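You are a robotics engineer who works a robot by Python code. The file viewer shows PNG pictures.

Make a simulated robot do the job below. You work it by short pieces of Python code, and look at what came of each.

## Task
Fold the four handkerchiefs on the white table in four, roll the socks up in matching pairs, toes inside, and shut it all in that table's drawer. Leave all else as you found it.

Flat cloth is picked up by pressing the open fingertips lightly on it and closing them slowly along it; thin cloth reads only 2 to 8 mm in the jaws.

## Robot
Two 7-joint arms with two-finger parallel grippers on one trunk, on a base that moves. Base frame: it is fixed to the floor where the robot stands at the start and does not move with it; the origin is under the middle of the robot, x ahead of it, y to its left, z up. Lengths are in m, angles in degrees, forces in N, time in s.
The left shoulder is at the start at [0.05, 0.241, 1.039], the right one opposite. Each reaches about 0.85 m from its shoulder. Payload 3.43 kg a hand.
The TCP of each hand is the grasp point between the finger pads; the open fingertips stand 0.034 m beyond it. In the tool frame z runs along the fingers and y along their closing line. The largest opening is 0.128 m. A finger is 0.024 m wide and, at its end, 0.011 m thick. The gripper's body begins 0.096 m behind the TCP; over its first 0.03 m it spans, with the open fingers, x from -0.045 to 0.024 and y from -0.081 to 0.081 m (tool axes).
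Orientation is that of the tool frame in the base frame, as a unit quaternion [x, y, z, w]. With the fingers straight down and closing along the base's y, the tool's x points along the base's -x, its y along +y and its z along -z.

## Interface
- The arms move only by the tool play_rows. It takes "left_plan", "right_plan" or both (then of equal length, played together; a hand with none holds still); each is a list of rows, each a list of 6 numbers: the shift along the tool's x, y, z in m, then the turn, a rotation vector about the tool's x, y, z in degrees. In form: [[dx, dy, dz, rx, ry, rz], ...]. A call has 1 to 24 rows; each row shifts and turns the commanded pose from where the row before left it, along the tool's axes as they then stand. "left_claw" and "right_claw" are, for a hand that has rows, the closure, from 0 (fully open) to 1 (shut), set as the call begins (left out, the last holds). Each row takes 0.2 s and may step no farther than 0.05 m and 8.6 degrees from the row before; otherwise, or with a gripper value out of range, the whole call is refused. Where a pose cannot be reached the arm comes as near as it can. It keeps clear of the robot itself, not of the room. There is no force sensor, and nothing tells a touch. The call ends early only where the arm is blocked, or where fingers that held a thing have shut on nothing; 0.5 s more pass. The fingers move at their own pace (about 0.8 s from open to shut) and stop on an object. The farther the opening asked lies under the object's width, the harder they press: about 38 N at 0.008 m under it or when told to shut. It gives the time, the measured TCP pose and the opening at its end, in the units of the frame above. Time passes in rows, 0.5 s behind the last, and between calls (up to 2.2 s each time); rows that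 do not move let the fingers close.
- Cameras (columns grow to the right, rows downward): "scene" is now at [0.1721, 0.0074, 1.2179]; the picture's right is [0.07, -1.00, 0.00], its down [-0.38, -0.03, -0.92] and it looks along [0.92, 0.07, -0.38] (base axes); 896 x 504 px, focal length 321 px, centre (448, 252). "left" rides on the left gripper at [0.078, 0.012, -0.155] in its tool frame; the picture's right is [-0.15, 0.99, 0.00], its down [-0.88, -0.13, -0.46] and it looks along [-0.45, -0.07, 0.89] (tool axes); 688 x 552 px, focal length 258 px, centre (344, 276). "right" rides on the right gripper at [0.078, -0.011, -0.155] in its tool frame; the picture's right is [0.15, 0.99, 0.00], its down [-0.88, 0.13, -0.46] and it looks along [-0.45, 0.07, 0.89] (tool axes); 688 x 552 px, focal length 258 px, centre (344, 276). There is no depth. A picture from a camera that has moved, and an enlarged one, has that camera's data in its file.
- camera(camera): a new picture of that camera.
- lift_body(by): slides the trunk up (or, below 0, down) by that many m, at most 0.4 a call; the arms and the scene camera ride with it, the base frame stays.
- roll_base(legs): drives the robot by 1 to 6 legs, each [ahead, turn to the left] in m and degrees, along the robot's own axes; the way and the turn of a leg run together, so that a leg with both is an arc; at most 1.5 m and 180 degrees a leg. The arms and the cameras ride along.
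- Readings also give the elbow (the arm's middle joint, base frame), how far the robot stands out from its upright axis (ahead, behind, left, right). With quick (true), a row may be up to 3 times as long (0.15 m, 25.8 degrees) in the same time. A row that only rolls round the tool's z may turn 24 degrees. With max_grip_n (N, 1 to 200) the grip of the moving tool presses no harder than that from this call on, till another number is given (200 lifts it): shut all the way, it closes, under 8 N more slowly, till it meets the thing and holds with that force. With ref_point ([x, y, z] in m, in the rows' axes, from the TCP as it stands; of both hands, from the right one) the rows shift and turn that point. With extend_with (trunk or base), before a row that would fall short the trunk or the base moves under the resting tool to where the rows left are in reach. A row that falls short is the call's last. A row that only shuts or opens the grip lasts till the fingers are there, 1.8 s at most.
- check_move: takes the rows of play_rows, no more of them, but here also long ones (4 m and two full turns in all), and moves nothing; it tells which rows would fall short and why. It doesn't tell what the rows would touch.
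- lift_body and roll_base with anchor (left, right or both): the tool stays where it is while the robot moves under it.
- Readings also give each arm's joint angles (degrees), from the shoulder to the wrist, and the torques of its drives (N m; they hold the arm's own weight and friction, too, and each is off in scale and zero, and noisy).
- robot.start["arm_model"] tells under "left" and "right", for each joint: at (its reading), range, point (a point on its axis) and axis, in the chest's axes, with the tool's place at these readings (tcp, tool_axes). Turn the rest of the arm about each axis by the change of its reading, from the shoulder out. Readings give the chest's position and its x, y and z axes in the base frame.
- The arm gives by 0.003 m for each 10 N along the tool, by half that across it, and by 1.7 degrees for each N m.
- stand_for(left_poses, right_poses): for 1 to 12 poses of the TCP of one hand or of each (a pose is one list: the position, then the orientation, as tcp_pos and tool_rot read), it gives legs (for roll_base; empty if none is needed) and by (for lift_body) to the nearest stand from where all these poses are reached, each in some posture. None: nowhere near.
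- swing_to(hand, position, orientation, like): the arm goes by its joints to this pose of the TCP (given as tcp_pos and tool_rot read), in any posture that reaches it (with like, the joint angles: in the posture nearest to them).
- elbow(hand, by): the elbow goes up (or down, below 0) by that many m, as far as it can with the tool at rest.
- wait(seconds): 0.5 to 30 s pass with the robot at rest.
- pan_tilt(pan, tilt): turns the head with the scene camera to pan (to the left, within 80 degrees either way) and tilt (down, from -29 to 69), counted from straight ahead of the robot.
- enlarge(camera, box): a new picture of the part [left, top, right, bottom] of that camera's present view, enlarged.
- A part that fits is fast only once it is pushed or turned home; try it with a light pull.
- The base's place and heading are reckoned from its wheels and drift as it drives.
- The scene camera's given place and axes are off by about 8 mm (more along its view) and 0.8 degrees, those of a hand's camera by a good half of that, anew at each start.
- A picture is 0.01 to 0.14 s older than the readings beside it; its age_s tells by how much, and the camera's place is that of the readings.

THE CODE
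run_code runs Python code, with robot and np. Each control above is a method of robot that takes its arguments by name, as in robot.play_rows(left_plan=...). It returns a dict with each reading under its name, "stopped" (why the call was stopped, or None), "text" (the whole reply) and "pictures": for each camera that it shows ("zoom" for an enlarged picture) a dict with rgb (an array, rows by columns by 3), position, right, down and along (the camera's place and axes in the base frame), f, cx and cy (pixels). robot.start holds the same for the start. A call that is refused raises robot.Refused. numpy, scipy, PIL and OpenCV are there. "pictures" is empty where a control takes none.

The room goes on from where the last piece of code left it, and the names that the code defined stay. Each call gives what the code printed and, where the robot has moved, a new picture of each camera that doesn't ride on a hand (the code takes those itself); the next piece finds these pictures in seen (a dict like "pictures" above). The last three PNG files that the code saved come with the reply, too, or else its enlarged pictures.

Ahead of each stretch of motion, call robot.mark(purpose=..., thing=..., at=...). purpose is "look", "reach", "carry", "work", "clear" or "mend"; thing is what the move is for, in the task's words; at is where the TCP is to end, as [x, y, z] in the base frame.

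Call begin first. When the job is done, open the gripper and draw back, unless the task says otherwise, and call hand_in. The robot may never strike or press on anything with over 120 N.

Request:
begin()

```text
The code runs in /workdir/runs/start0.
time_s: 0.0
left_tcp_pos: [0.5108, 0.2949, 0.9103]
left_tool_rot: [-0.001, 1.0, -0.001, -0.002]
left_finger_gap: 0.128
left_joint angles: [108.1, 48.0, -97.6, 85.0, -78.3, 97.0, -143.0]
left_joint torques: [12.93, -2.3, 5.81, -0.98, 0.0, 0.0, 0.02]
left_elbow: [0.262, 0.458, 1.106]
right_tcp_pos: [0.4314, -0.089, 0.8815]
right_tool_rot: [0.0, 1.0, 0.0, 0.0]
right_finger_gap: 0.128
right_joint angles: [90.3, 27.0, -76.2, 101.2, -86.9, 103.7, -105.3]
right_joint torques: [14.33, -0.72, 5.2, -0.82, 0.02, 0.03, -0.05]
right_elbow: [0.335, -0.364, 1.046]
trunk travel left (down, up): [-0.211, 0.19]
robot x, y, heading: [0.0015, 0.0014, 0.1]
stands out: [0.56, 0.28, 0.52, 0.43]
chest position: [-0.0, -0.0, 1.0394]
chest axes: [[1.0, 0.0, 0.0], [0.0, 1.0, 0.0], [0.0, 0.0, 1.0]]
head pan, tilt: [4.2, 22.4]
at 0 s; pictures: scene
```

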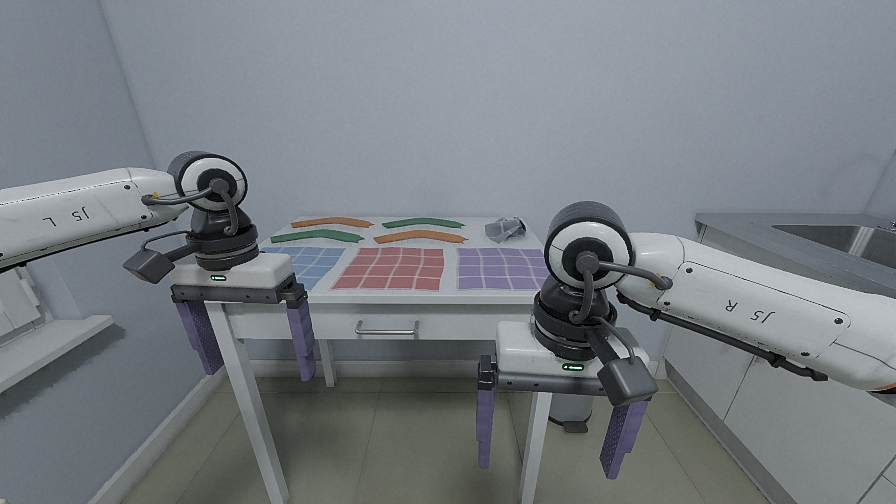

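```python
print(robot.start.keys())
for k,v in robot.start.items():
    if k not in ('pictures','text'): print(k, v)
p=robot.start['pictures']['scene']
print({k:v for k,v in p.items() if k!='rgb'})
r=robot.enlarge(camera='scene',box=[230,190,590,390])
print(r['text'])
import os; print(os.listdir('.'))
r=robot.camera(camera='left'); print(r['text'])
from PIL import Image
Image.fromarray(r['pictures']['left']['rgb']).save('l.png')
r=robot.camera(camera='right')
Image.fromarray(r['pictures']['right']['rgb']).save('r.png')
r=robot.enlarge(camera='scene',box=[230,190,590,390])
Image.fromarray(r['pictures']['zoom']['rgb']).save('z.png')
```

```text
dict_keys(['stopped', 'text', 'time_s', 'left_tcp_pos', 'left_tool_rot', 'left_finger_gap', 'left_joint angles', 'left_joint torques', 'left_elbow', 'right_tcp_pos', 'right_tool_rot', 'right_finger_gap', 'right_joint angles', 'right_joint torques', 'right_elbow', 'trunk travel left (down, up)', 'robot x, y, heading', 'stands out', 'chest position', 'chest axes', 'head pan, tilt', 'pictures', 'arm_model'])
stopped None
time_s 0.0
left_tcp_pos [0.5108, 0.2949, 0.9103]
left_tool_rot [-0.001, 1.0, -0.001, -0.002]
left_finger_gap 0.128
left_joint angles [108.1, 48.0, -97.6, 85.0, -78.3, 97.0, -143.0]
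left_joint torques [12.93, -2.3, 5.81, -0.98, 0.0, 0.0, 0.02]
left_elbow [0.262, 0.458, 1.106]
right_tcp_pos [0.4314, -0.089, 0.8815]
right_tool_rot [0.0, 1.0, 0.0, 0.0]
right_finger_gap 0.128
right_joint angles [90.3, 27.0, -76.2, 101.2, -86.9, 103.7, -105.3]
right_joint torques [14.33, -0.72, 5.2, -0.82, 0.02, 0.03, -0.05]
right_elbow [0.335, -0.364, 1.046]
trunk travel left (down, up) [-0.211, 0.19]
robot x, y, heading [0.0015, 0.0014, 0.1]
stands out [0.56, 0.28, 0.52, 0.43]
chest position [-0.0, -0.0, 1.0394]
chest axes [[1.0, 0.0, 0.0], [0.0, 1.0, 0.0], [0.0, 0.0, 1.0]]
head pan, tilt [4.2, 22.4]
arm_model {'left': {'at': [108.1, 48.01, -97.56, 85.03, -78.3, 97.03, -143.0], 'range': [[-66.0, 170.0], [-23.0, 147.0], [-147.0, 147.0], [2.0, 144.0], [-164.0, 164.0], [-115.0, 115.0], [-172.0, 172.0]], 'point': [[0.05, 0.1767, 0.0], [0.05, 0.2411, 0.0], [0.1091, 0.3103, 0.0193], [0.262, 0.4583, 0.0665], [0.3495, 0.417, 0.0821], [0.5114, 0.2953, 0.1069], [0.5112, 0.2952, 0.0519]], 'axis': [[0.0, -1.0, 0.0], [-0.3107, 0.0, 0.9505], [-0.6359, -0.7432, -0.2079], [0.215, 0.0881, -0.9726], [-0.7935, 0.5963, -0.1214], [0.6011, 0.7992, -0.0033], [0.0027, 0.0021, 1.0]], 'slides': [False, False, False, False, False, False, False], 'tcp': [0.5108, 0.2949, -0.1291], 'tool_axes': [[-1.0, -0.0009, 0.0027], [-0.0009, 1.0, -0.0021], [-0.0027, -0.0021, -1.0]]}, 'right': {'at': [90.33, 26.98, -76.2, 101.2, -86.92, 103.66, -105.32], 'range': [[-66.0, 170.0], [-23.0, 147.0], [-147.0, 147.0], [2.0, 144.0], [-164.0, 164.0], [-115.0, 115.0], [-172.0, 172.0]], 'point': [[0.05, -0.1768, 0.0], [0.05, -0.2412, 0.0], [0.1329, -0.2833, 0.0005], [0.3351, -0.3645, 0.0064], [0.379, -0.28, 0.03], [0.4315, -0.0889, 0.0781], [0.4315, -0.0889, 0.0231]], 'axis': [[0.0, -1.0, 0.0], [0.0057, 0.0, -1.0], [0.8912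, -0.4536, 0.0051], [-0.1138, -0.2126, 0.9705], [0.2576, 0.9371, 0.2354], [-0.9643, 0.265, 0.0004], [-0.0006, -0.0007, -1.0]], 'slides': [False, False, False, False, False, False, False], 'tcp': [0.4314, -0.089, -0.1579], 'tool_axes': [[-1.0, 0.0008, 0.0006], [0.0008, 1.0, -0.0007], [-0.0006, -0.0007, -1.0]]}}
{'position': array([0.1721, 0.0074, 1.2179]), 'right': array([ 0.0726, -0.9974,  0.    ]), 'down': array([-0.38  , -0.0277, -0.9246]), 'along': array([ 0.9221,  0.0671, -0.381 ]), 'f': 321.2, 'cx': 448.0, 'cy': 252.0, 'age_s': 0.022}
2.49 times; it has an f, cx and cy of its own
['now.json', '.link', '.new', '.mark', '.shown', 'printed.txt', 'pics']
taken
at 0 s; pictures: l.png, r.png, z.png
```

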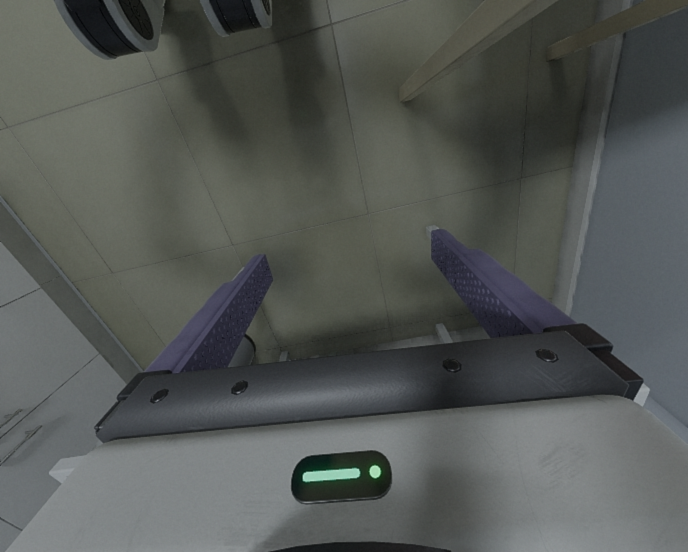

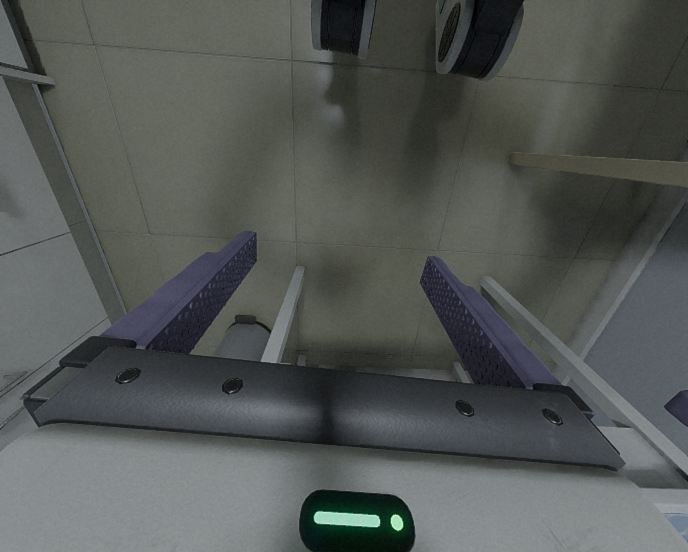

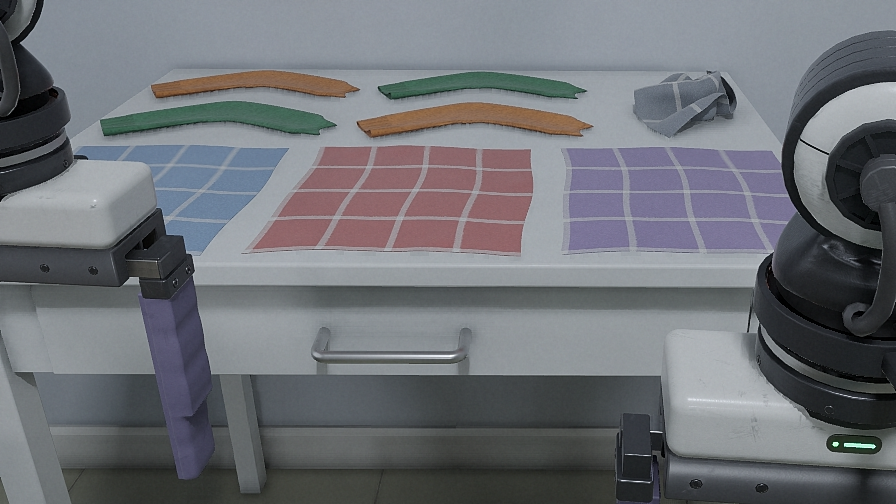

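```python
from scipy.spatial.transform import Rotation as Rot
import cv2
def ray(p,u,v):
    d=np.array(p['along'])+np.array(p['right'])*(u-p['cx'])/p['f']+np.array(p['down'])*(v-p['cy'])/p['f']
    return np.array(p['position']),d/np.linalg.norm(d)
def hit(p,u,v,z):
    o,d=ray(p,u,v); return o+d*(z-o[2])/d[2]
def proj(p,X):
    d=np.array(X)-np.array(p['position']); w=d@np.array(p['along'])
    return np.array([p['cx']+p['f']*(d@np.array(p['right']))/w, p['cy']+p['f']*(d@np.array(p['down']))/w])
def tri(obs):
    A=np.zeros((3,3));b=np.zeros(3)
    for p,u,v in obs:
        o,d=ray(p,u,v);M=np.eye(3)-np.outer(d,d);A+=M;b+=M@o
    X=np.linalg.solve(A,b)
    return X,[np.round(proj(p,X)-[u,v],1) for p,u,v in obs]
def cam(c,name=None):
    p=robot.camera(camera=c)['pictures'][c]
    if name: Image.fromarray(p['rgb']).save(name)
    return p
def zoom(c,box,name=None):
    p=robot.enlarge(camera=c,box=[int(b) for b in box])['pictures']['zoom']
    if name: Image.fromarray(p['rgb']).save(name)
    return p
np.set_printoptions(precision=4,suppress=True)
S0=cam('scene'); L0=cam('left'); R0=cam('right')
Z0=zoom('scene',[230,190,590,390])
print('legs',hit(R0,301,268,0),hit(R0,484,280,0),hit(S0,330,386,0), hit(S0,280,503,0))
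print('other',hit(R0,513,160,0),hit(L0,403,98,0),hit(L0,551,55,0), hit(L0,431,228,0))
za=zoom('scene',[260,195,400,270],'a.png')
zb=zoom('scene',[365,195,545,280],'b.png')
zc=zoom('scene',[470,205,550,255],'c.png')
```

```text
legs [ 0.8647 -0.2187  0.    ] [0.8036 0.6082 0.    ] [1.3426 0.6777 0.    ] [0.8201 0.6333 0.    ]
other [0.3134 0.5194 0.    ] [0.3198 0.5261 0.    ] [0.2737 1.003  0.    ] [0.7959 0.6235 0.    ]
at 0 s; pictures: a.png, b.png, c.png
```

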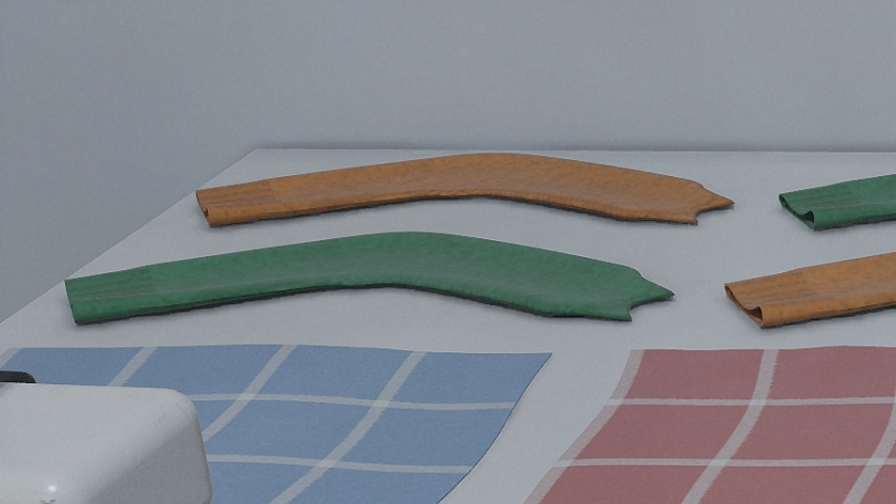

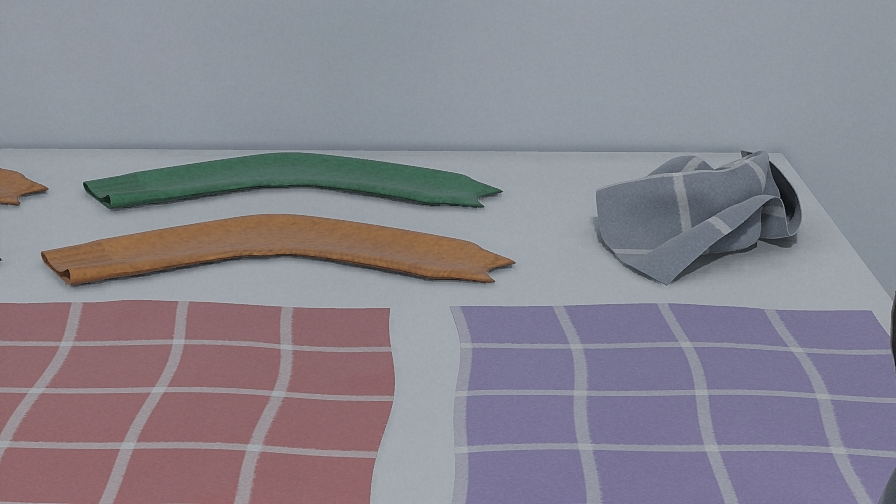

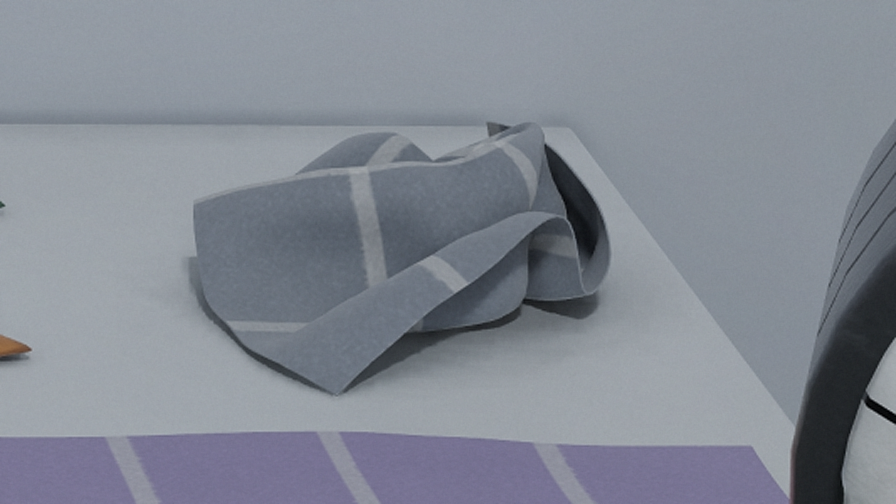

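```python
Z0b=zoom('scene',[290,270,470,360])
robot.mark(purpose="look",thing="white table with handkerchiefs and socks",at=[0.51,0.295,1.06])
r=robot.lift_body(by=0.15)
print(r['text'])
S1=cam('scene')
Z1=zoom('scene',[220,230,600,440],'a.png')
R1=cam('right','r.png'); L1=cam('left','l.png')
```

```text
time_s: 2.4
left_tcp_pos: [0.5108, 0.2948, 1.0593]
left_tool_rot: [-0.001, 1.0, -0.001, -0.002]
left_finger_gap: 0.128
left_joint angles: [107.9, 48.0, -97.4, 85.1, -78.4, 97.0, -142.9]
left_joint torques: [13.24, -2.61, 5.86, -0.89, 0.17, 0.09, -0.02]
left_elbow: [0.262, 0.458, 1.255]
right_tcp_pos: [0.4314, -0.0892, 1.0309]
right_tool_rot: [0.0, 1.0, 0.0, -0.001]
right_finger_gap: 0.128
right_joint angles: [90.2, 27.0, -76.1, 101.3, -87.0, 103.7, -105.3]
right_joint torques: [14.84, -0.86, 6.41, -0.64, 0.07, 0.2, 0.01]
right_elbow: [0.335, -0.365, 1.195]
trunk travel left (down, up): [-0.361, 0.04]
robot x, y, heading: [0.0015, 0.0014, 0.1]
stands out: [0.56, 0.28, 0.52, 0.43]
chest position: [0.0001, -0.0, 1.1893]
chest axes: [[1.0, 0.0, -0.0001], [0.0, 1.0, 0.0], [0.0001, 0.0, 1.0]]
head pan, tilt: [4.2, 22.4]
at 2 s; pictures: scene, a.png, r.png, l.png
```

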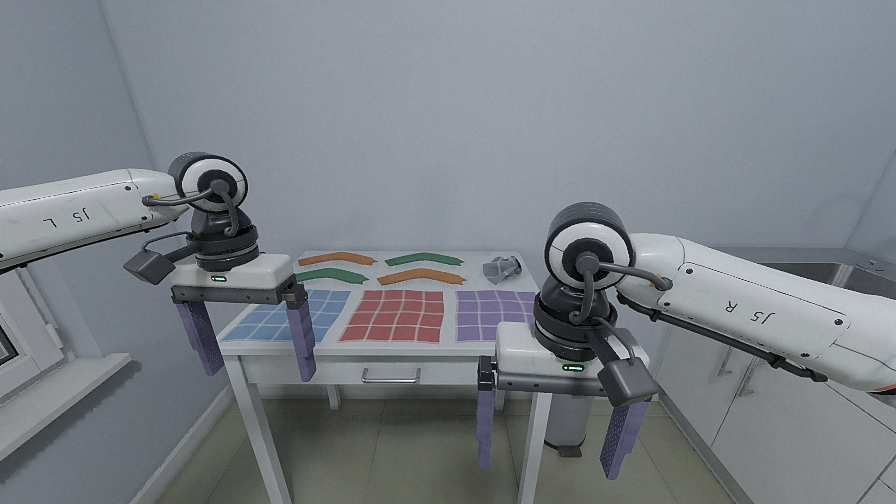

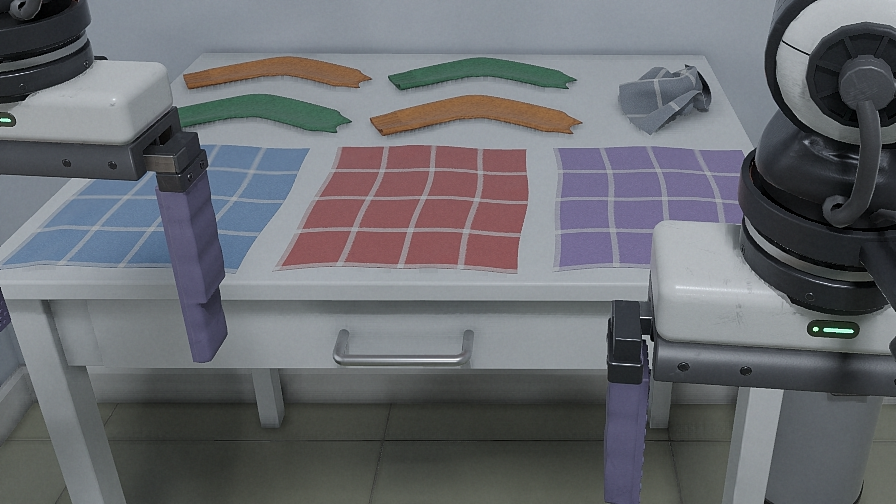

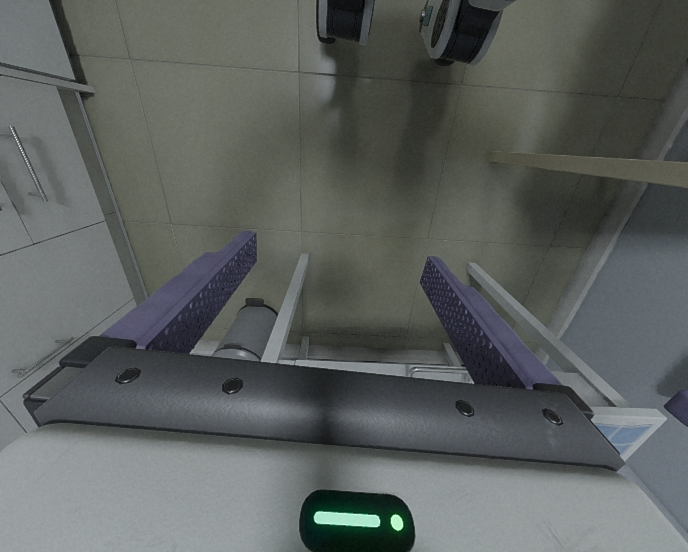

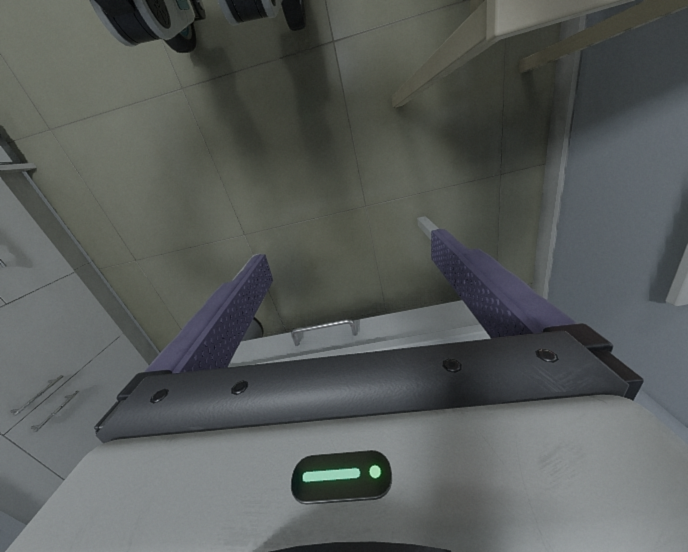

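```python
pairs={'red FR':((521,255),(517,273)),'red FL':((244,253),(275,270)),'red BR':((531,149),(527,149)),'red BL':((321,147),(337,147)),
'purp FL':((561,254),(554,271)),'purp BL':((562,149),(554,148)),'blue BR':((290,148),(310,149)),
'tab BL':((173,68),(204,53)),'tab BR':((727,71),(704,55)),'toe o2':((593,126),(583,122)),'grey tip':((670,137),(650,134)),
'handle L':((325,331),(344,333)),'handle R':((466,332),(468,334))}
for k,(a,b) in pairs.items():
    print(k,tri([(Z0,*a),(Z1,*b)]))
print(tri([(L1,493,40),(L0,560,-60)]))
for z in (0.7,0.75,0.8): print(hit(L1,493,40,z))
print(hit(L1,396,104,0),hit(L1,523,70,0),hit(L1,420,219,0),hit(R1,470,264,0),hit(R1,305,255,0))
print(hit(L1,190,50,0),hit(L1,296,28,0),hit(R1,443,64,0),hit(R1,327,42,0))
```

```text
red FR (array([0.8231, 0.0758, 0.8499]), [array([-0.9,  0. ]), array([ 0.9, -0. ])])
red FL (array([0.8116, 0.3357, 0.8479]), [array([ 0.2, -0. ]), array([-0.1,  0. ])])
red BR (array([1.0874, 0.0886, 0.8505]), [array([-0.1,  0. ]), array([ 0.1, -0. ])])
red BL (array([1.0733, 0.3507, 0.8511]), [array([-1.2,  0.1]), array([ 1.1, -0.1])])
purp FL (array([0.8326, 0.038 , 0.8472]), [array([0.1, 0. ]), array([-0., -0.])])
purp BL (array([1.0996, 0.0513, 0.8467]), [array([-0.6,  0. ]), array([ 0.5, -0. ])])
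blue BR (array([1.0594, 0.3841, 0.8543]), [array([-0.8,  0.1]), array([ 0.7, -0.1])])
tab BL (array([1.3697, 0.6893, 0.8611]), [array([ 0.9, -0.1]), array([-0.8,  0.1])])
tab BR (array([ 1.4467, -0.1998,  0.8524]), [array([-0.5, -0. ]), array([0.5, 0. ])])
toe o2 (array([1.1697, 0.013 , 0.8527]), [array([0., 0.]), array([-0., -0.])])
grey tip (array([ 1.1467, -0.0853,  0.8487]), [array([-1.1, -0.1]), array([1. , 0.1])])
handle L (array([0.8246, 0.2729, 0.7547]), [array([-0.7,  0.1]), array([ 0.7, -0.2])])
handle R (array([0.8329, 0.1329, 0.7549]), [array([-1.1,  0.1]), array([ 1. , -0.1])])
(array([0.3332, 0.4964, 0.7876]), [array([-10.7,  -7.8]), array([18.1, 13.4])])
[0.3243 0.5521 0.7   ]
[0.3348 0.5284 0.75  ]
[0.3454 0.5046 0.8   ]
[0.3191 0.5286 0.    ] [0.2812 1.0058 0.    ] [0.7941 0.616  0.    ] [0.7913 0.6046 0.    ] [ 0.8639 -0.2215  0.    ]
[ 0.0435 -0.2079 -0.    ] [0.0408 0.1899 0.    ] [0.0429 0.2165 0.    ] [ 0.0435 -0.2079  0.    ]
at 2 s; pictures: none, as the robot has not moved
```

```python
ZT=0.85
print('front edge',hit(Z1,0,283,ZT),hit(Z1,400,283,ZT),hit(Z1,640,284,ZT), hit(S1,219,347,ZT))
print('front edge0',hit(Z0,200,264,ZT),hit(Z0,750,266,ZT))
print('back',hit(Z1,204,53,ZT),hit(Z1,704,55,ZT))
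print('knee',tri([(R1,460,40),(L1,247,8)]),tri([(R1,345,25),(L1,130,25)]))
def topview(p,x0,x1,y0,y1,z=None,s=1000,name=None,grid=0.05,F=None):
    # x up, y left.  F: optional function mapping (x,y)->base xy
    z=ZT if z is None else z
    H=int((x1-x0)*s);W=int((y1-y0)*s)
    xs=x1-(np.arange(H)+.5)/s; ys=y1-(np.arange(W)+.5)/s
    X,Y=np.meshgrid(xs,ys,indexing='ij')
    if F: X,Y=F(X,Y)
    D=np.stack([X,Y,np.full_like(X,z)],-1)-np.array(p['position'])
    w=D@np.array(p['along']); w=np.where(w>1e-3,w,np.nan)
    U=p['cx']+p['f']*(D@np.array(p['right']))/w; V=p['cy']+p['f']*(D@np.array(p['down']))/w
    U=np.nan_to_num(U,nan=-10);V=np.nan_to_num(V,nan=-10)
    im=cv2.remap(np.ascontiguousarray(p['rgb']),(U-.5).astype('f4'),(V-.5).astype('f4'),cv2.INTER_CUBIC)
    raw=im.copy()
    if grid:
        ov=im.copy()
        for x in np.arange(np.ceil(x0/grid)*grid,x1,grid):
            r_=int((x1-x)*s); cv2.line(ov,(0,r_),(W,r_),(255,255,0),1)
        for y in np.arange(np.ceil(y0/grid)*grid,y1,grid):
            c_=int((y1-y)*s); cv2.line(ov,(c_,0),(c_,H),(255,255,0),1)
        im=cv2.addWeighted(ov,0.3,im,0.7,0)
        for x in np.arange(np.ceil(x0/grid)*grid,x1,grid):
            cv2.putText(im,'%.2f'%x,(2,int((x1-x)*s)-2),cv2.FONT_HERSHEY_SIMPLEX,0.38,(255,255,0),1,cv2.LINE_AA)
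        for y in np.arange(np.ceil(y0/grid)*grid,y1,grid):
            cv2.putText(im,'%.2f'%y,(int((y1-y)*s)-14,H-4),cv2.FONT_HERSHEY_SIMPLEX,0.38,(255,255,0),1,cv2.LINE_AA)
    if name: Image.fromarray(im).save(name)
    return raw
_=topview(Z1,0.72,1.5,-0.32,0.75,name='a.png')
_=topview(Z0,0.72,1.5,-0.32,0.75,name='b.png')
```

```text
front edge [0.7679 0.611  0.85  ] [0.798  0.1964 0.85  ] [ 0.8146 -0.0523  0.85  ] [0.7718 0.6166 0.85  ]
front edge0 [0.7851 0.3655 0.85  ] [ 0.8179 -0.1345  0.85  ]
back [1.3966 0.703  0.85  ] [ 1.4527 -0.1998  0.85  ]
knee (array([0.1146, 0.1278, 0.4153]), [array([-2.4,  5.6]), array([-1.2, -6.3])]) (array([ 0.127 , -0.1325,  0.4484]), [array([ 0.1, -0.3]), array([0.2, 0.3])])
at 2 s; pictures: a.png, b.png
```

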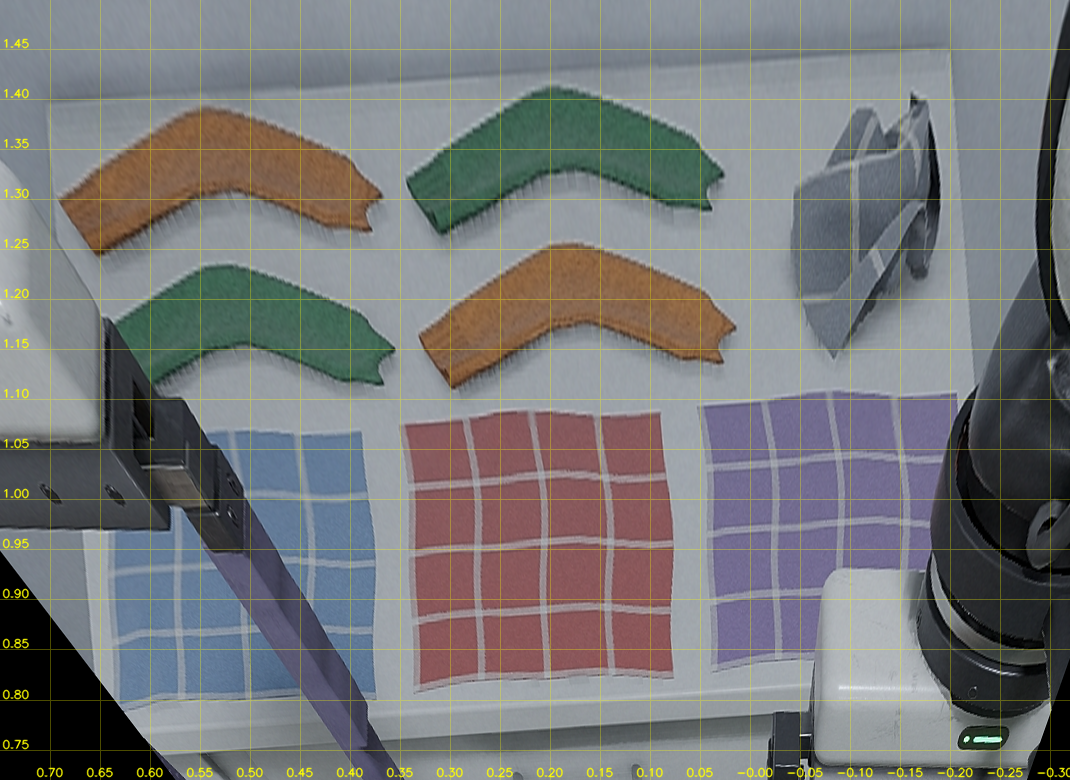

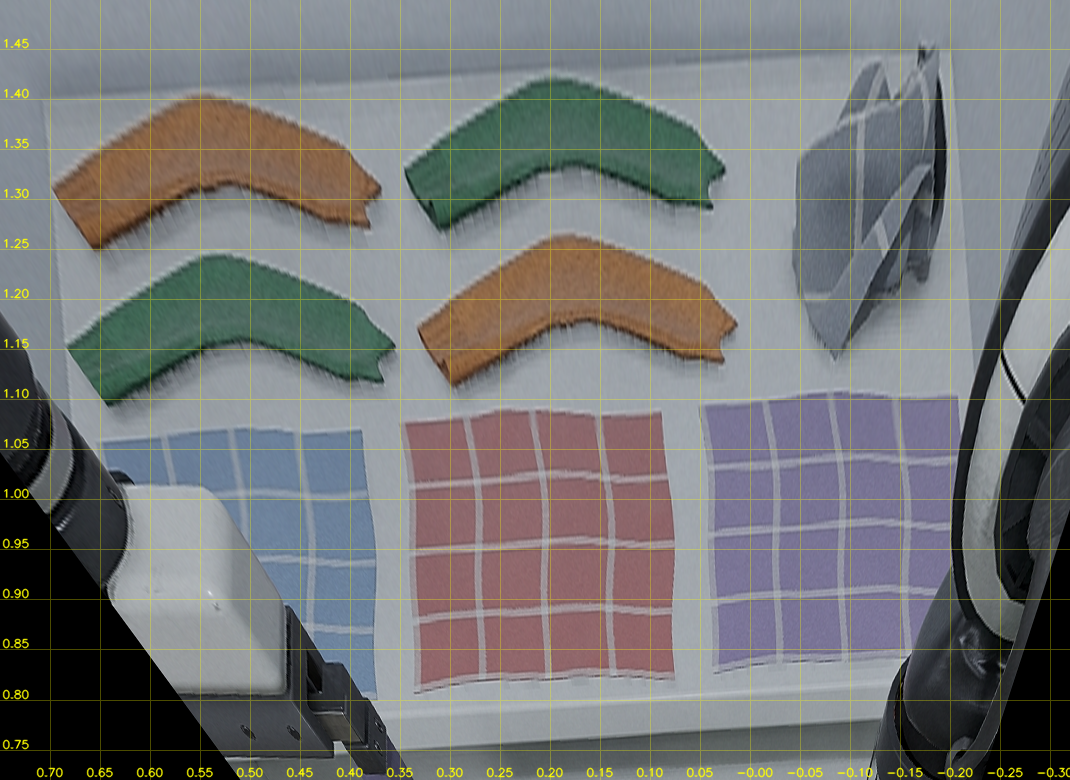

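```python
robot.mark(purpose="look",thing="the way to the white table",at=[0.51,0.295,1.06])
r=robot.pan_tilt(pan=75,tilt=45)
print(r['head pan, tilt'])
```

```text
[75.0, 45.0]
at 4 s; pictures: scene
```

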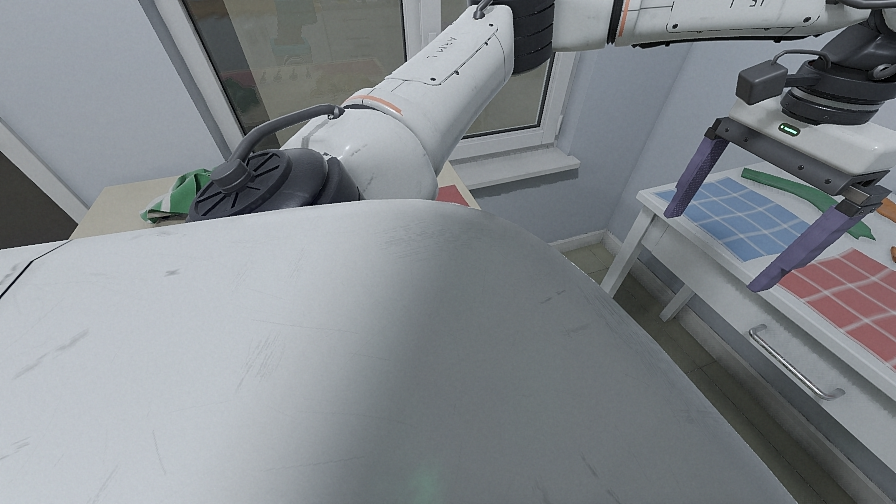

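```python
from scipy.optimize import least_squares
def drive(pose,legs):
    x,y,h=pose
    for a,t in legs:
        t_=np.radians(t);hr=np.radians(h)
        if abs(t_)<1e-6: x+=a*np.cos(hr);y+=a*np.sin(hr)
        else:
            R_=a/t_; x+=R_*(np.sin(hr+t_)-np.sin(hr)); y+=-R_*(np.cos(hr+t_)-np.cos(hr))
        h+=t
    return np.array([x,y,h])
TH=3.8; TC=np.array([0.797,0.207])
def T2B(u,v):
    c,s=np.cos(np.radians(TH)),np.sin(np.radians(TH))
    return TC[0]+c*u-s*v, TC[1]+s*u+c*v
goal=np.array([*T2B(-0.32,0),TH]); st=r['robot x, y, heading']
f=lambda q:(drive(st,[[q[0],q[1]],[q[0],q[2]]])-goal)*[1,1,0.01]
q=least_squares(f,[0.25,40,-36]).x; legs=[[q[0],q[1]],[q[0],q[2]]]; print(goal,legs)
robot.mark(purpose="reach",thing="white table",at=[0.97,0.51,1.06])
robot.pan_tilt(pan=0,tilt=48)
r=robot.roll_base(legs=[[float(a),float(b)] for a,b in legs])
print(r['text'])
S2=cam('scene');L2=cam('left','l.png');R2=cam('right','r.png')
```

```text
[0.4777 0.1858 3.8   ] [[np.float64(0.26022329805941974), np.float64(40.28076975114423)], [np.float64(0.26022329805941974), np.float64(-36.58076975114423)]]
time_s: 10.2
left_tcp_pos: [0.9748, 0.5031, 1.0609]
left_tool_rot: [-0.025, 1.0, -0.001, -0.002]
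left_finger_gap: 0.128
left_joint angles: [107.9, 48.0, -97.2, 85.0, -78.4, 97.3, -142.9]
left_joint torques: [12.59, -2.18, 6.01, -0.79, -0.02, -0.09, 0.03]
left_elbow: [0.719, 0.654, 1.255]
right_tcp_pos: [0.9149, 0.1162, 1.0317]
right_tool_rot: [-0.024, 1.0, 0.0, -0.001]
right_finger_gap: 0.128
right_joint angles: [90.2, 26.9, -76.0, 101.1, -87.0, 103.8, -105.3]
right_joint torques: [14.92, -1.04, 5.77, -0.56, -0.09, 0.14, 0.1]
right_elbow: [0.833, -0.164, 1.195]
trunk travel left (down, up): [-0.361, 0.04]
robot x, y, heading: [0.4805, 0.1838, 2.7]
stands out: [0.56, 0.28, 0.52, 0.43]
chest position: [0.4794, 0.1835, 1.1894]
chest axes: [[0.9988, 0.0493, 0.0004], [-0.0493, 0.9988, -0.0002], [-0.0004, 0.0002, 1.0]]
head pan, tilt: [-0.1, 48.0]
at 10 s; pictures: scene, l.png, r.png
```

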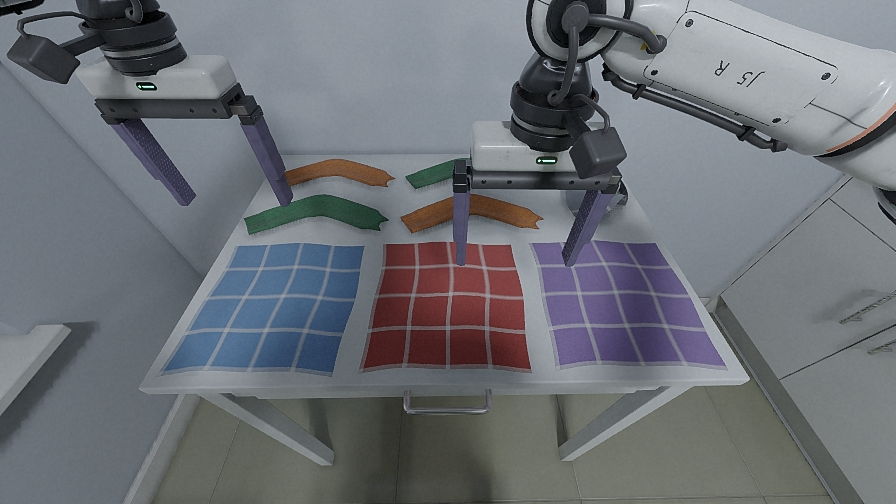

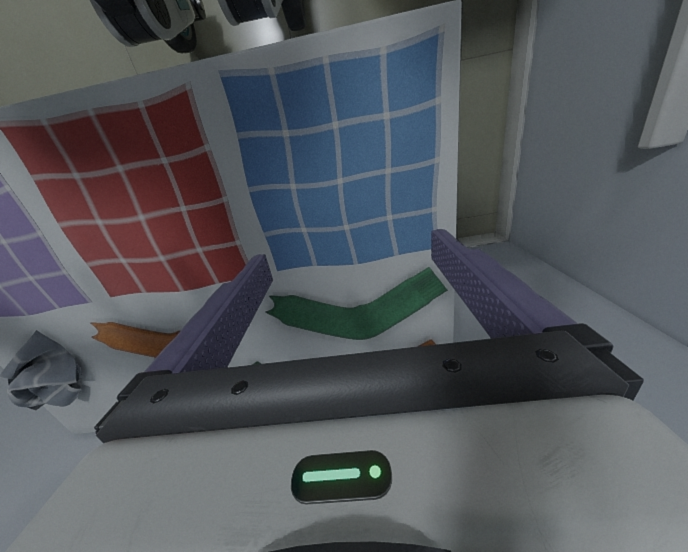

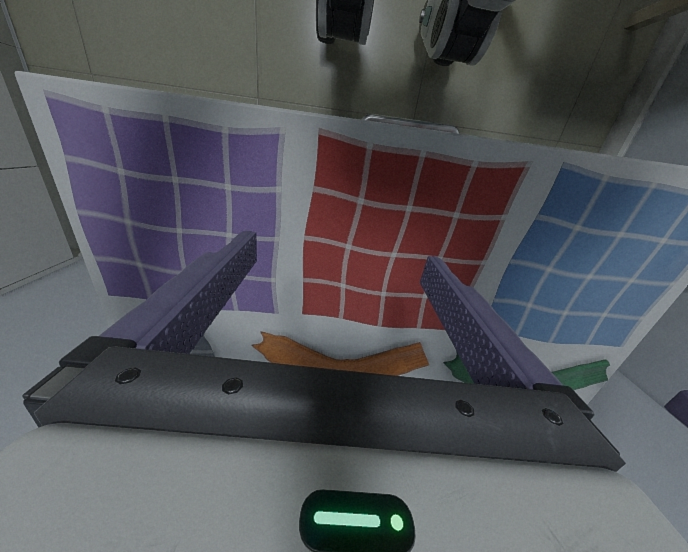

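```python
ST2=r
zl=zoom('left',[230,200,470,320],'a.png'); zr=zoom('right',[215,200,455,320],'b.png')
zs=zoom('scene',[430,180,630,290],'c.png')
print(zl['rgb'].shape,zl['f'],zl['cx'],zl['cy'])
def pose(r,h): return np.array(r[h+'_tcp_pos']),Rot.from_quat(r[h+'_tool_rot'])
for h,z in (('left',zl),('right',zr)):
    P,Q=pose(r,h)
    for sy in(-1,1):
        for sx in (1,-1):
            X=P+Q.apply([sx*0.012,sy*0.064,0.034]); print(h,sx,sy,proj(z,X),proj(zs,X))
print(r['left_tool_rot'],L2['position'],L2['right'])
```

```text
(552, 688, 3) 739.6 326.8 321.9
left 1 -1 [ 87.6746 256.4491] [-657.8844  153.224 ]
left -1 -1 [111.8416 332.6982] [-632.4972  104.5176]
left 1 1 [557.6033 190.4809] [-1066.5697   154.2825]
left -1 1 [558.0504 273.3363] [-1027.0519   105.5388]
right 1 -1 [137.9685 188.8864] [601.9625 407.6348]
right -1 -1 [137.4859 272.1591] [582.7132 345.9807]
right 1 1 [609.7162 255.5704] [163.4493 407.5527]
right -1 1 [585.3593 332.1358] [160.3922 345.8989]
[-0.025, 1.0, -0.001, -0.002] [0.8966 0.5117 1.2165] [ 0.0963  0.9953 -0.0021]
at 10 s; pictures: a.png, b.png, c.png
```

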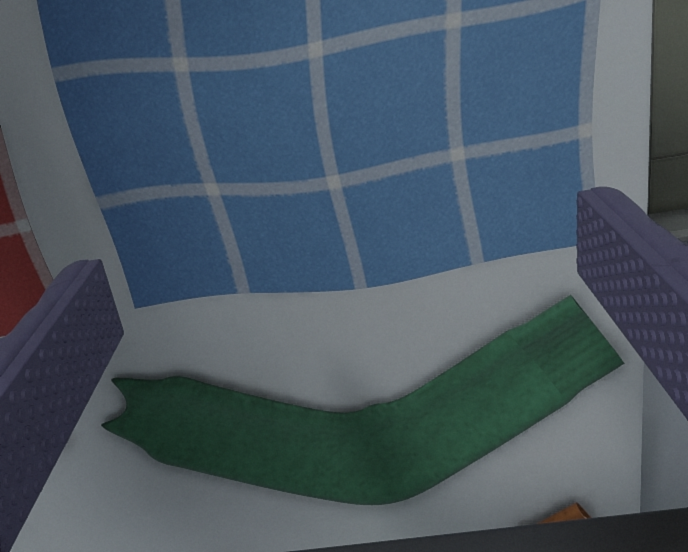

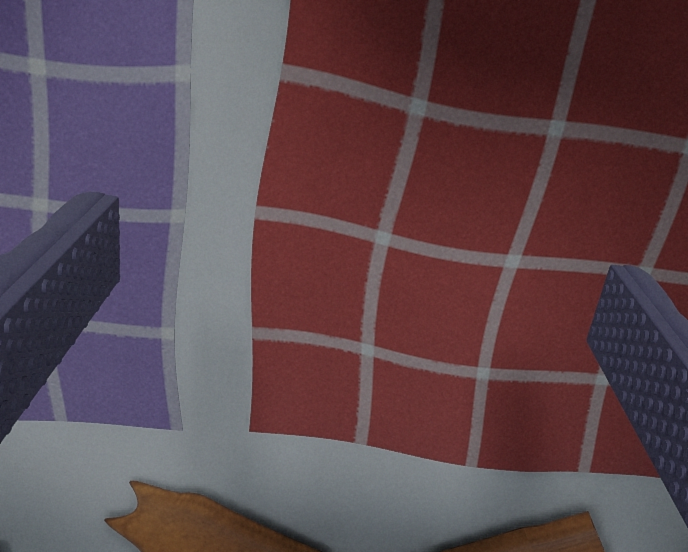

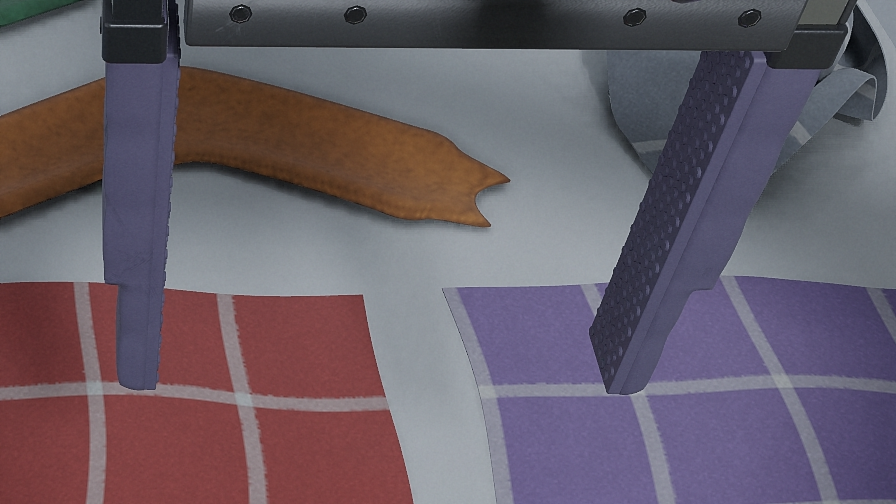

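```python
ZS2=zoom('scene',[130,140,770,500]); ZS2a=zoom('scene',[150,220,450,390]); ZS2b=zoom('scene',[350,220,750,400])
ZL2=zoom('left',[0,10,470,330]); ZR2=zoom('right',[30,70,688,360])
ZL2a=zoom('left',[200,10,470,290]); ZR2a=zoom('right',[270,110,560,340]);ZR2b=zoom('right',[30,70,310,330])
box=(0.76,1.14,-0.27,0.69)
tS=topview(ZS2,*box,grid=0);tL=topview(ZL2,*box,grid=0);tR=topview(ZR2,*box,grid=0)
Image.fromarray(np.vstack([tS,tL,tR])).save('a.png')
```

```text
at 10 s; pictures: a.png
```

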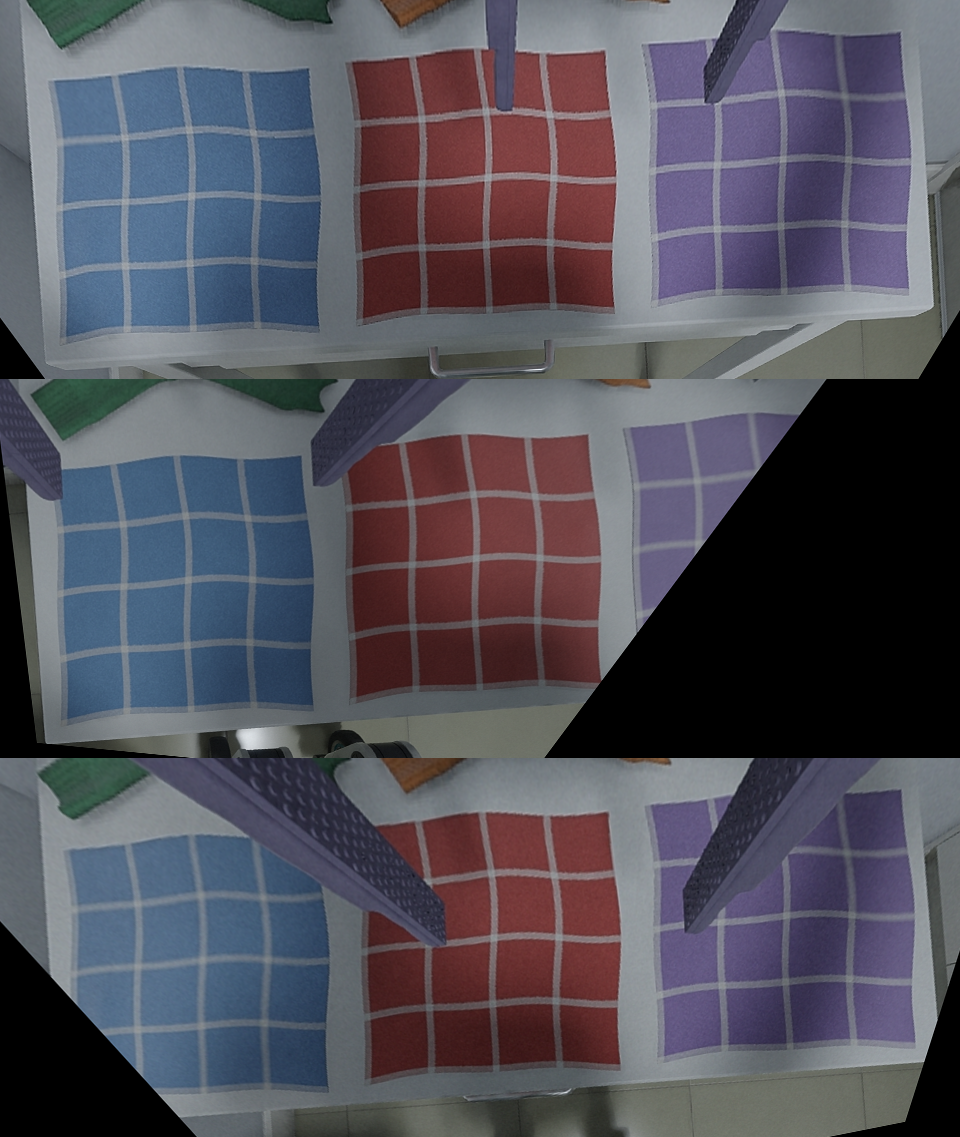

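```python
def sat(im):
    im=im.astype('f4'); return cv2.GaussianBlur(im.min(2)/(im.max(2)+1),(0,0),1.0)
cS=[(126,136),(189,131),(254,134),(128,203),(192,197),(257,199),(126,265),(191,261),(256,262),
    (420,118),(485,112),(550,117),(423,182),(488,177),(553,180),(422,248),(487,243),(552,245),
    (717,99),(783,94),(847,97),(717,164),(782,159),(848,161),(716,232),(782,227),(847,228)]
def match(a,b,c,h=22,s=26):
    x,y=c; T=a[y-h:y+h+1,x-h:x+h+1]; W=b[y-h-s:y+h+s+1,x-h-s:x+h+s+1]
    m=cv2.matchTemplate(W,T,cv2.TM_CCOEFF_NORMED); j,i=np.unravel_index(m.argmax(),m.shape)
    if not(0<i<m.shape[1]-1 and 0<j<m.shape[0]-1): return None,0
    di=.5*(m[j,i-1]-m[j,i+1])/(m[j,i-1]-2*m[j,i]+m[j,i+1]); dj=.5*(m[j-1,i]-m[j+1,i])/(m[j-1,i]-2*m[j,i]+m[j+1,i])
    return np.array([x+i+di-s,y+j+dj-s]),m.max()
def px2w(c,box,z=ZT,s=1000): return np.array([box[1]-(c[1]+.5)/s,box[3]-(c[0]+.5)/s,z])
sS,sL,sR=sat(tS),sat(tL),sat(tR)
TRK=[]
for c in cS:
    obs=[('scene',ZS2,proj(ZS2,px2w(c,box)))]
    for n,p,im in(('left',ZL2,sL),('right',ZR2,sR)):
        m,q=match(sS,im,c)
        if q>0.8: obs.append((n,p,proj(p,px2w(m,box))))
    if len(obs)>1: TRK.append(obs)
print(len(TRK),sum(len(t) for t in TRK))
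def fix(p,c):
    A=np.stack([p['right'],p['down'],p['along']],1); U,_,Vt=np.linalg.svd(A); A=U@Vt
    B=A@Rot.from_rotvec(c[3:]).as_matrix()
    q=dict(p); q['position']=np.array(p['position'])+A@c[:3]; q['right'],q['down'],q['along']=B.T; return q
KN=[]
def tipobs(n,p,st,h,lst):
    P,Q=pose(st,h); g=st[h+'_finger_gap']/2
    for sx,sy,u,v in lst: KN.append((n,p,P+Q.apply([sx*0.012,sy*g,0.034]),np.array([u,v])))
tipobs('left',zl,ST2,'left',[(1,-1,102,260),(-1,-1,124,331),(1,1,578,191),(-1,1,577,272)])
tipobs('right',zr,ST2,'right',[(1,-1,119,197),(-1,-1,120,280),(1,1,611,265),(-1,1,587,338)])
tipobs('scene',zs,ST2,'right',[(1,-1,608,394),(-1,-1,589,332),(1,1,156,390)])
NM=['scene','left','right']
def solve(zfix=None):
    def res(x):
        C={n:x[6*i:6*i+6] for i,n in enumerate(NM)}; z=x[18]; out=[]
        for n in NM:
            k=1 if n=='scene' else .55
            out+=list(C[n][:3]/(0.006*k))+list(C[n][3:]/np.radians(.6*k))
        out.append((z-zfix)/0.0004 if zfix else 0)
        for t in TRK:
            H=np.array([hit(fix(p,C[n]),*uv,z)[:2] for n,p,uv in t]); out+=list(((H-H.mean(0))/0.0005).ravel())
        for n,p,X,uv in KN:
            o,d=ray(fix(p,C[n]),*uv); e=X-o; out+=list((e-d*(e@d))/0.0007)
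        return np.array(out)
    s=least_squares(res,np.r_[np.zeros(18),0.85],loss='soft_l1',x_scale=0.01)
    cov=np.linalg.inv(s.jac.T@s.jac)
    print('z',s.x[18],'+-',cov[18,18]**.5,'rms',np.sqrt(np.mean(s.fun[19:]**2)))
    C={n:s.x[6*i:6*i+6] for i,n in enumerate(NM)}
    for n in NM: print(n,C[n][:3]*1000,np.degrees(C[n][3:]))
    return C,s.x[18]
CAL,zc=solve()
```

```text
25 69
z 0.8350393009306806 +- 0.0010866991787239022 rms 5.58324687486093
scene [1.583  2.3891 7.3327] [-0.5628 -0.1145 -0.7876]
left [-6.6761 -0.0221  1.1054] [-0.0227  0.5077  0.0637]
right [ 2.0673 -3.6779  7.3314] [-0.3312  0.0237 -0.1665]
at 10 s; pictures: none, as the robot has not moved
```

```python
for t in TRK:
    H=np.array([hit(fix(p,CAL[n]),*uv,zc)[:2] for n,p,uv in t]); print([n[0] for n,_,_ in t],H[0],np.round((H-H.mean(0))*1000,1).tolist())
for n,p,X,uv in KN:
    o,d=ray(fix(p,CAL[n]),*uv); e=X-o; print(n,(e-d*(e@d))*1000)
for p in (ZS2,ZL2,ZR2): print({k:v for k,v in p.items() if k!='rgb'},p['rgb'].shape)
```

```text
['s', 'l', 'r'] [0.999  0.5634] [[-0.4, -0.2], [0.6, 0.4], [-0.2, -0.2]]
['s', 'l', 'r'] [1.0051 0.5006] [[-0.3, -0.0], [0.4, -0.0], [-0.1, 0.1]]
['s', 'l', 'r'] [1.0032 0.4356] [[-0.2, 0.1], [0.3, -0.3], [-0.1, 0.2]]
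['s', 'l', 'r'] [0.9322 0.5612] [[-0.1, -0.1], [0.1, 0.3], [-0.0, -0.2]]
['s', 'l', 'r'] [0.9393 0.4973] [[-0.1, 0.1], [0.1, -0.2], [-0.1, 0.1]]
['s', 'l', 'r'] [0.9383 0.4322] [[-0.0, 0.2], [0.0, -0.5], [-0.0, 0.3]]
['s', 'l', 'r'] [0.8702 0.5629] [[0.2, 0.1], [-0.4, 0.1], [0.3, -0.2]]
['s', 'l', 'r'] [0.8752 0.4979] [[0.1, 0.3], [-0.2, -0.4], [0.1, 0.1]]
['s', 'l', 'r'] [0.8752 0.4328] [[0.1, 0.4], [-0.2, -0.6], [0.0, 0.2]]
['s', 'l'] [1.0222 0.2692] [[0.1, -0.1], [-0.1, 0.1]]
['s', 'l', 'r'] [1.0294 0.2038] [[0.2, -0.4], [-0.5, 0.5], [0.2, -0.1]]
['s', 'l', 'r'] [1.0256 0.1381] [[0.3, -0.7], [-0.6, 1.3], [0.2, -0.5]]
['s', 'l'] [0.9582 0.2655] [[0.1, 0.1], [-0.1, -0.1]]
['s', 'l', 'r'] [0.9643 0.2   ] [[0.1, -0.3], [-0.2, 0.4], [0.1, -0.1]]
['s', 'l', 'r'] [0.9624 0.1343] [[0.2, -0.7], [-0.3, 1.1], [0.2, -0.5]]
['s', 'l', 'r'] [0.8919 0.2659] [[0.0, 0.1], [0.0, -0.3], [-0.0, 0.2]]
['s', 'l', 'r'] [0.898  0.2003] [[0.0, -0.1], [0.0, 0.2], [-0.1, -0.1]]
['s', 'l', 'r'] [0.897  0.1345] [[0.1, -0.5], [0.0, 0.9], [-0.1, -0.4]]
['s', 'r'] [ 1.0512 -0.1631] [[-0.1, -0.1], [0.1, 0.1]]
['s', 'l', 'r'] [ 0.9814 -0.0319] [[4.6, 11.7], [-9.4, -23.4], [4.8, 11.6]]
['s', 'l', 'r'] [ 0.9875 -0.098 ] [[-7.6, 0.5], [15.1, -0.9], [-7.5, 0.4]]
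['s', 'r'] [ 0.9867 -0.1654] [[0.0, 0.0], [-0.0, -0.0]]
['s', 'l', 'r'] [ 0.9128 -0.0319] [[-1.7, -0.1], [3.6, 0.2], [-1.9, -0.1]]
['s', 'r'] [ 0.9189 -0.0992] [[0.1, -0.0], [-0.1, 0.0]]
['s', 'r'] [ 0.919  -0.1656] [[0.1, 0.0], [-0.1, -0.0]]
left [-0.9268  0.4994 -0.5251]
left [0.6255 0.7105 0.059 ]
left [-0.3344 -0.2377 -0.1901]
left [ 0.1959 -0.2497  0.007 ]
right [-0.9434  0.207  -0.4196]
right [-0.2341  0.1673 -0.1656]
right [-0.3595 -0.1223 -0.1765]
right [ 1.1287 -0.2555  0.4173]
scene [0.0399 0.0461 0.0135]
scene [ 0.1881 -0.0309  0.1842]
scene [ 0.5754 -1.4996  0.5082]
{'position': array([0.635 , 0.1911, 1.3252]), 'right': array([ 0.048 , -0.9988,  0.0002]), 'down': array([-0.742 , -0.0358, -0.6694]), 'along': array([ 0.6687,  0.032 , -0.7429]), 'f': 449.7, 'cx': 445.2, 'cy': 156.8, 'age_s': 0.027} (504, 896, 3)
{'position': array([0.8966, 0.5117, 1.2165]), 'right': array([ 0.0963,  0.9953, -0.0021]), 'down': array([ 0.8877, -0.0849,  0.4525]), 'along': array([ 0.4502, -0.0454, -0.8918]), 'f': 377.7, 'cx': 503.6, 'cy': 404.0, 'age_s': 0.045} (552, 688, 3)
{'position': array([0.8382, 0.1003, 1.1866]), 'right': array([-0.1941,  0.981 ,  0.0002]), 'down': array([0.8742, 0.1729, 0.4538]), 'along': array([ 0.4451,  0.0882, -0.8911]), 'f': 269.8, 'cx': 328.3, 'cy': 288.6, 'age_s': 0.03} (552, 688, 3)
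at 10 s; pictures: none, as the robot has not moved
```

```python
TRK=[[o for o in t if not(o[0]=='left' and hit(t[0][1],*t[0][2],ZT)[1]<0.05)] for t in TRK]
CAL,zc=solve()
for k,(a,b) in pairs.items():
    print(k,tri([(fix(Z0,CAL['scene']),*a),(fix(Z1,CAL['scene']),*b)])[0])
for t in TRK[::3]:
    H=np.array([hit(fix(p,CAL[n]),*uv,zc)[:2] for n,p,uv in t]); print([n[0] for n,_,_ in t],H[0],np.round((H-H.mean(0))*1000,1).tolist())
```

```text
z 0.8384126481628009 +- 0.0010766875421421094 rms 0.2538200325547142
scene [3.391  2.3589 8.6317] [-0.4808 -0.2361 -0.5659]
left [-3.6886 -0.8059  2.2003] [-0.1872 -0.1942 -0.0155]
right [ 1.6703 -3.8512  7.2529] [-0.3567  0.1282  0.0691]
red FR [0.8225 0.0738 0.8414]
red FL [0.8086 0.3317 0.8378]
red BR [1.0866 0.0886 0.8391]
red BL [1.0702 0.3493 0.8379]
purp FL [0.8323 0.0363 0.8389]
purp BL [1.0993 0.0516 0.8355]
blue BR [1.0561 0.3825 0.841 ]
tab BL [1.3642 0.6894 0.8422]
tab BR [ 1.4492 -0.1962  0.8396]
toe o2 [1.1698 0.014  0.841 ]
grey tip [ 1.1481 -0.0841  0.8378]
handle L [0.8204 0.2683 0.7463]
handle R [0.83   0.1296 0.7473]
['s', 'l', 'r'] [0.9994 0.5614] [[-0.1, -0.0], [0.1, 0.0], [0.0, -0.0]]
['s', 'l', 'r'] [0.9328 0.5592] [[0.0, 0.0], [0.0, -0.0], [-0.0, 0.0]]
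['s', 'l', 'r'] [0.8711 0.5609] [[0.0, 0.1], [-0.2, -0.1], [0.1, 0.1]]
['s', 'l'] [1.0211 0.2683] [[-0.0, -0.0], [0.0, 0.0]]
['s', 'l'] [0.9575 0.2648] [[0.0, 0.0], [-0.0, -0.0]]
['s', 'l', 'r'] [0.8916 0.2652] [[0.0, -0.0], [-0.0, -0.0], [0.0, 0.0]]
['s', 'r'] [ 1.0477 -0.1596] [[-0.0, -0.1], [0.0, 0.1]]
['s', 'r'] [ 0.9839 -0.1617] [[0.0, 0.0], [-0.0, -0.0]]
['s', 'r'] [ 0.9169 -0.1617] [[0.0, -0.0], [-0.0, 0.0]]
at 10 s; pictures: none, as the robot has not moved
```

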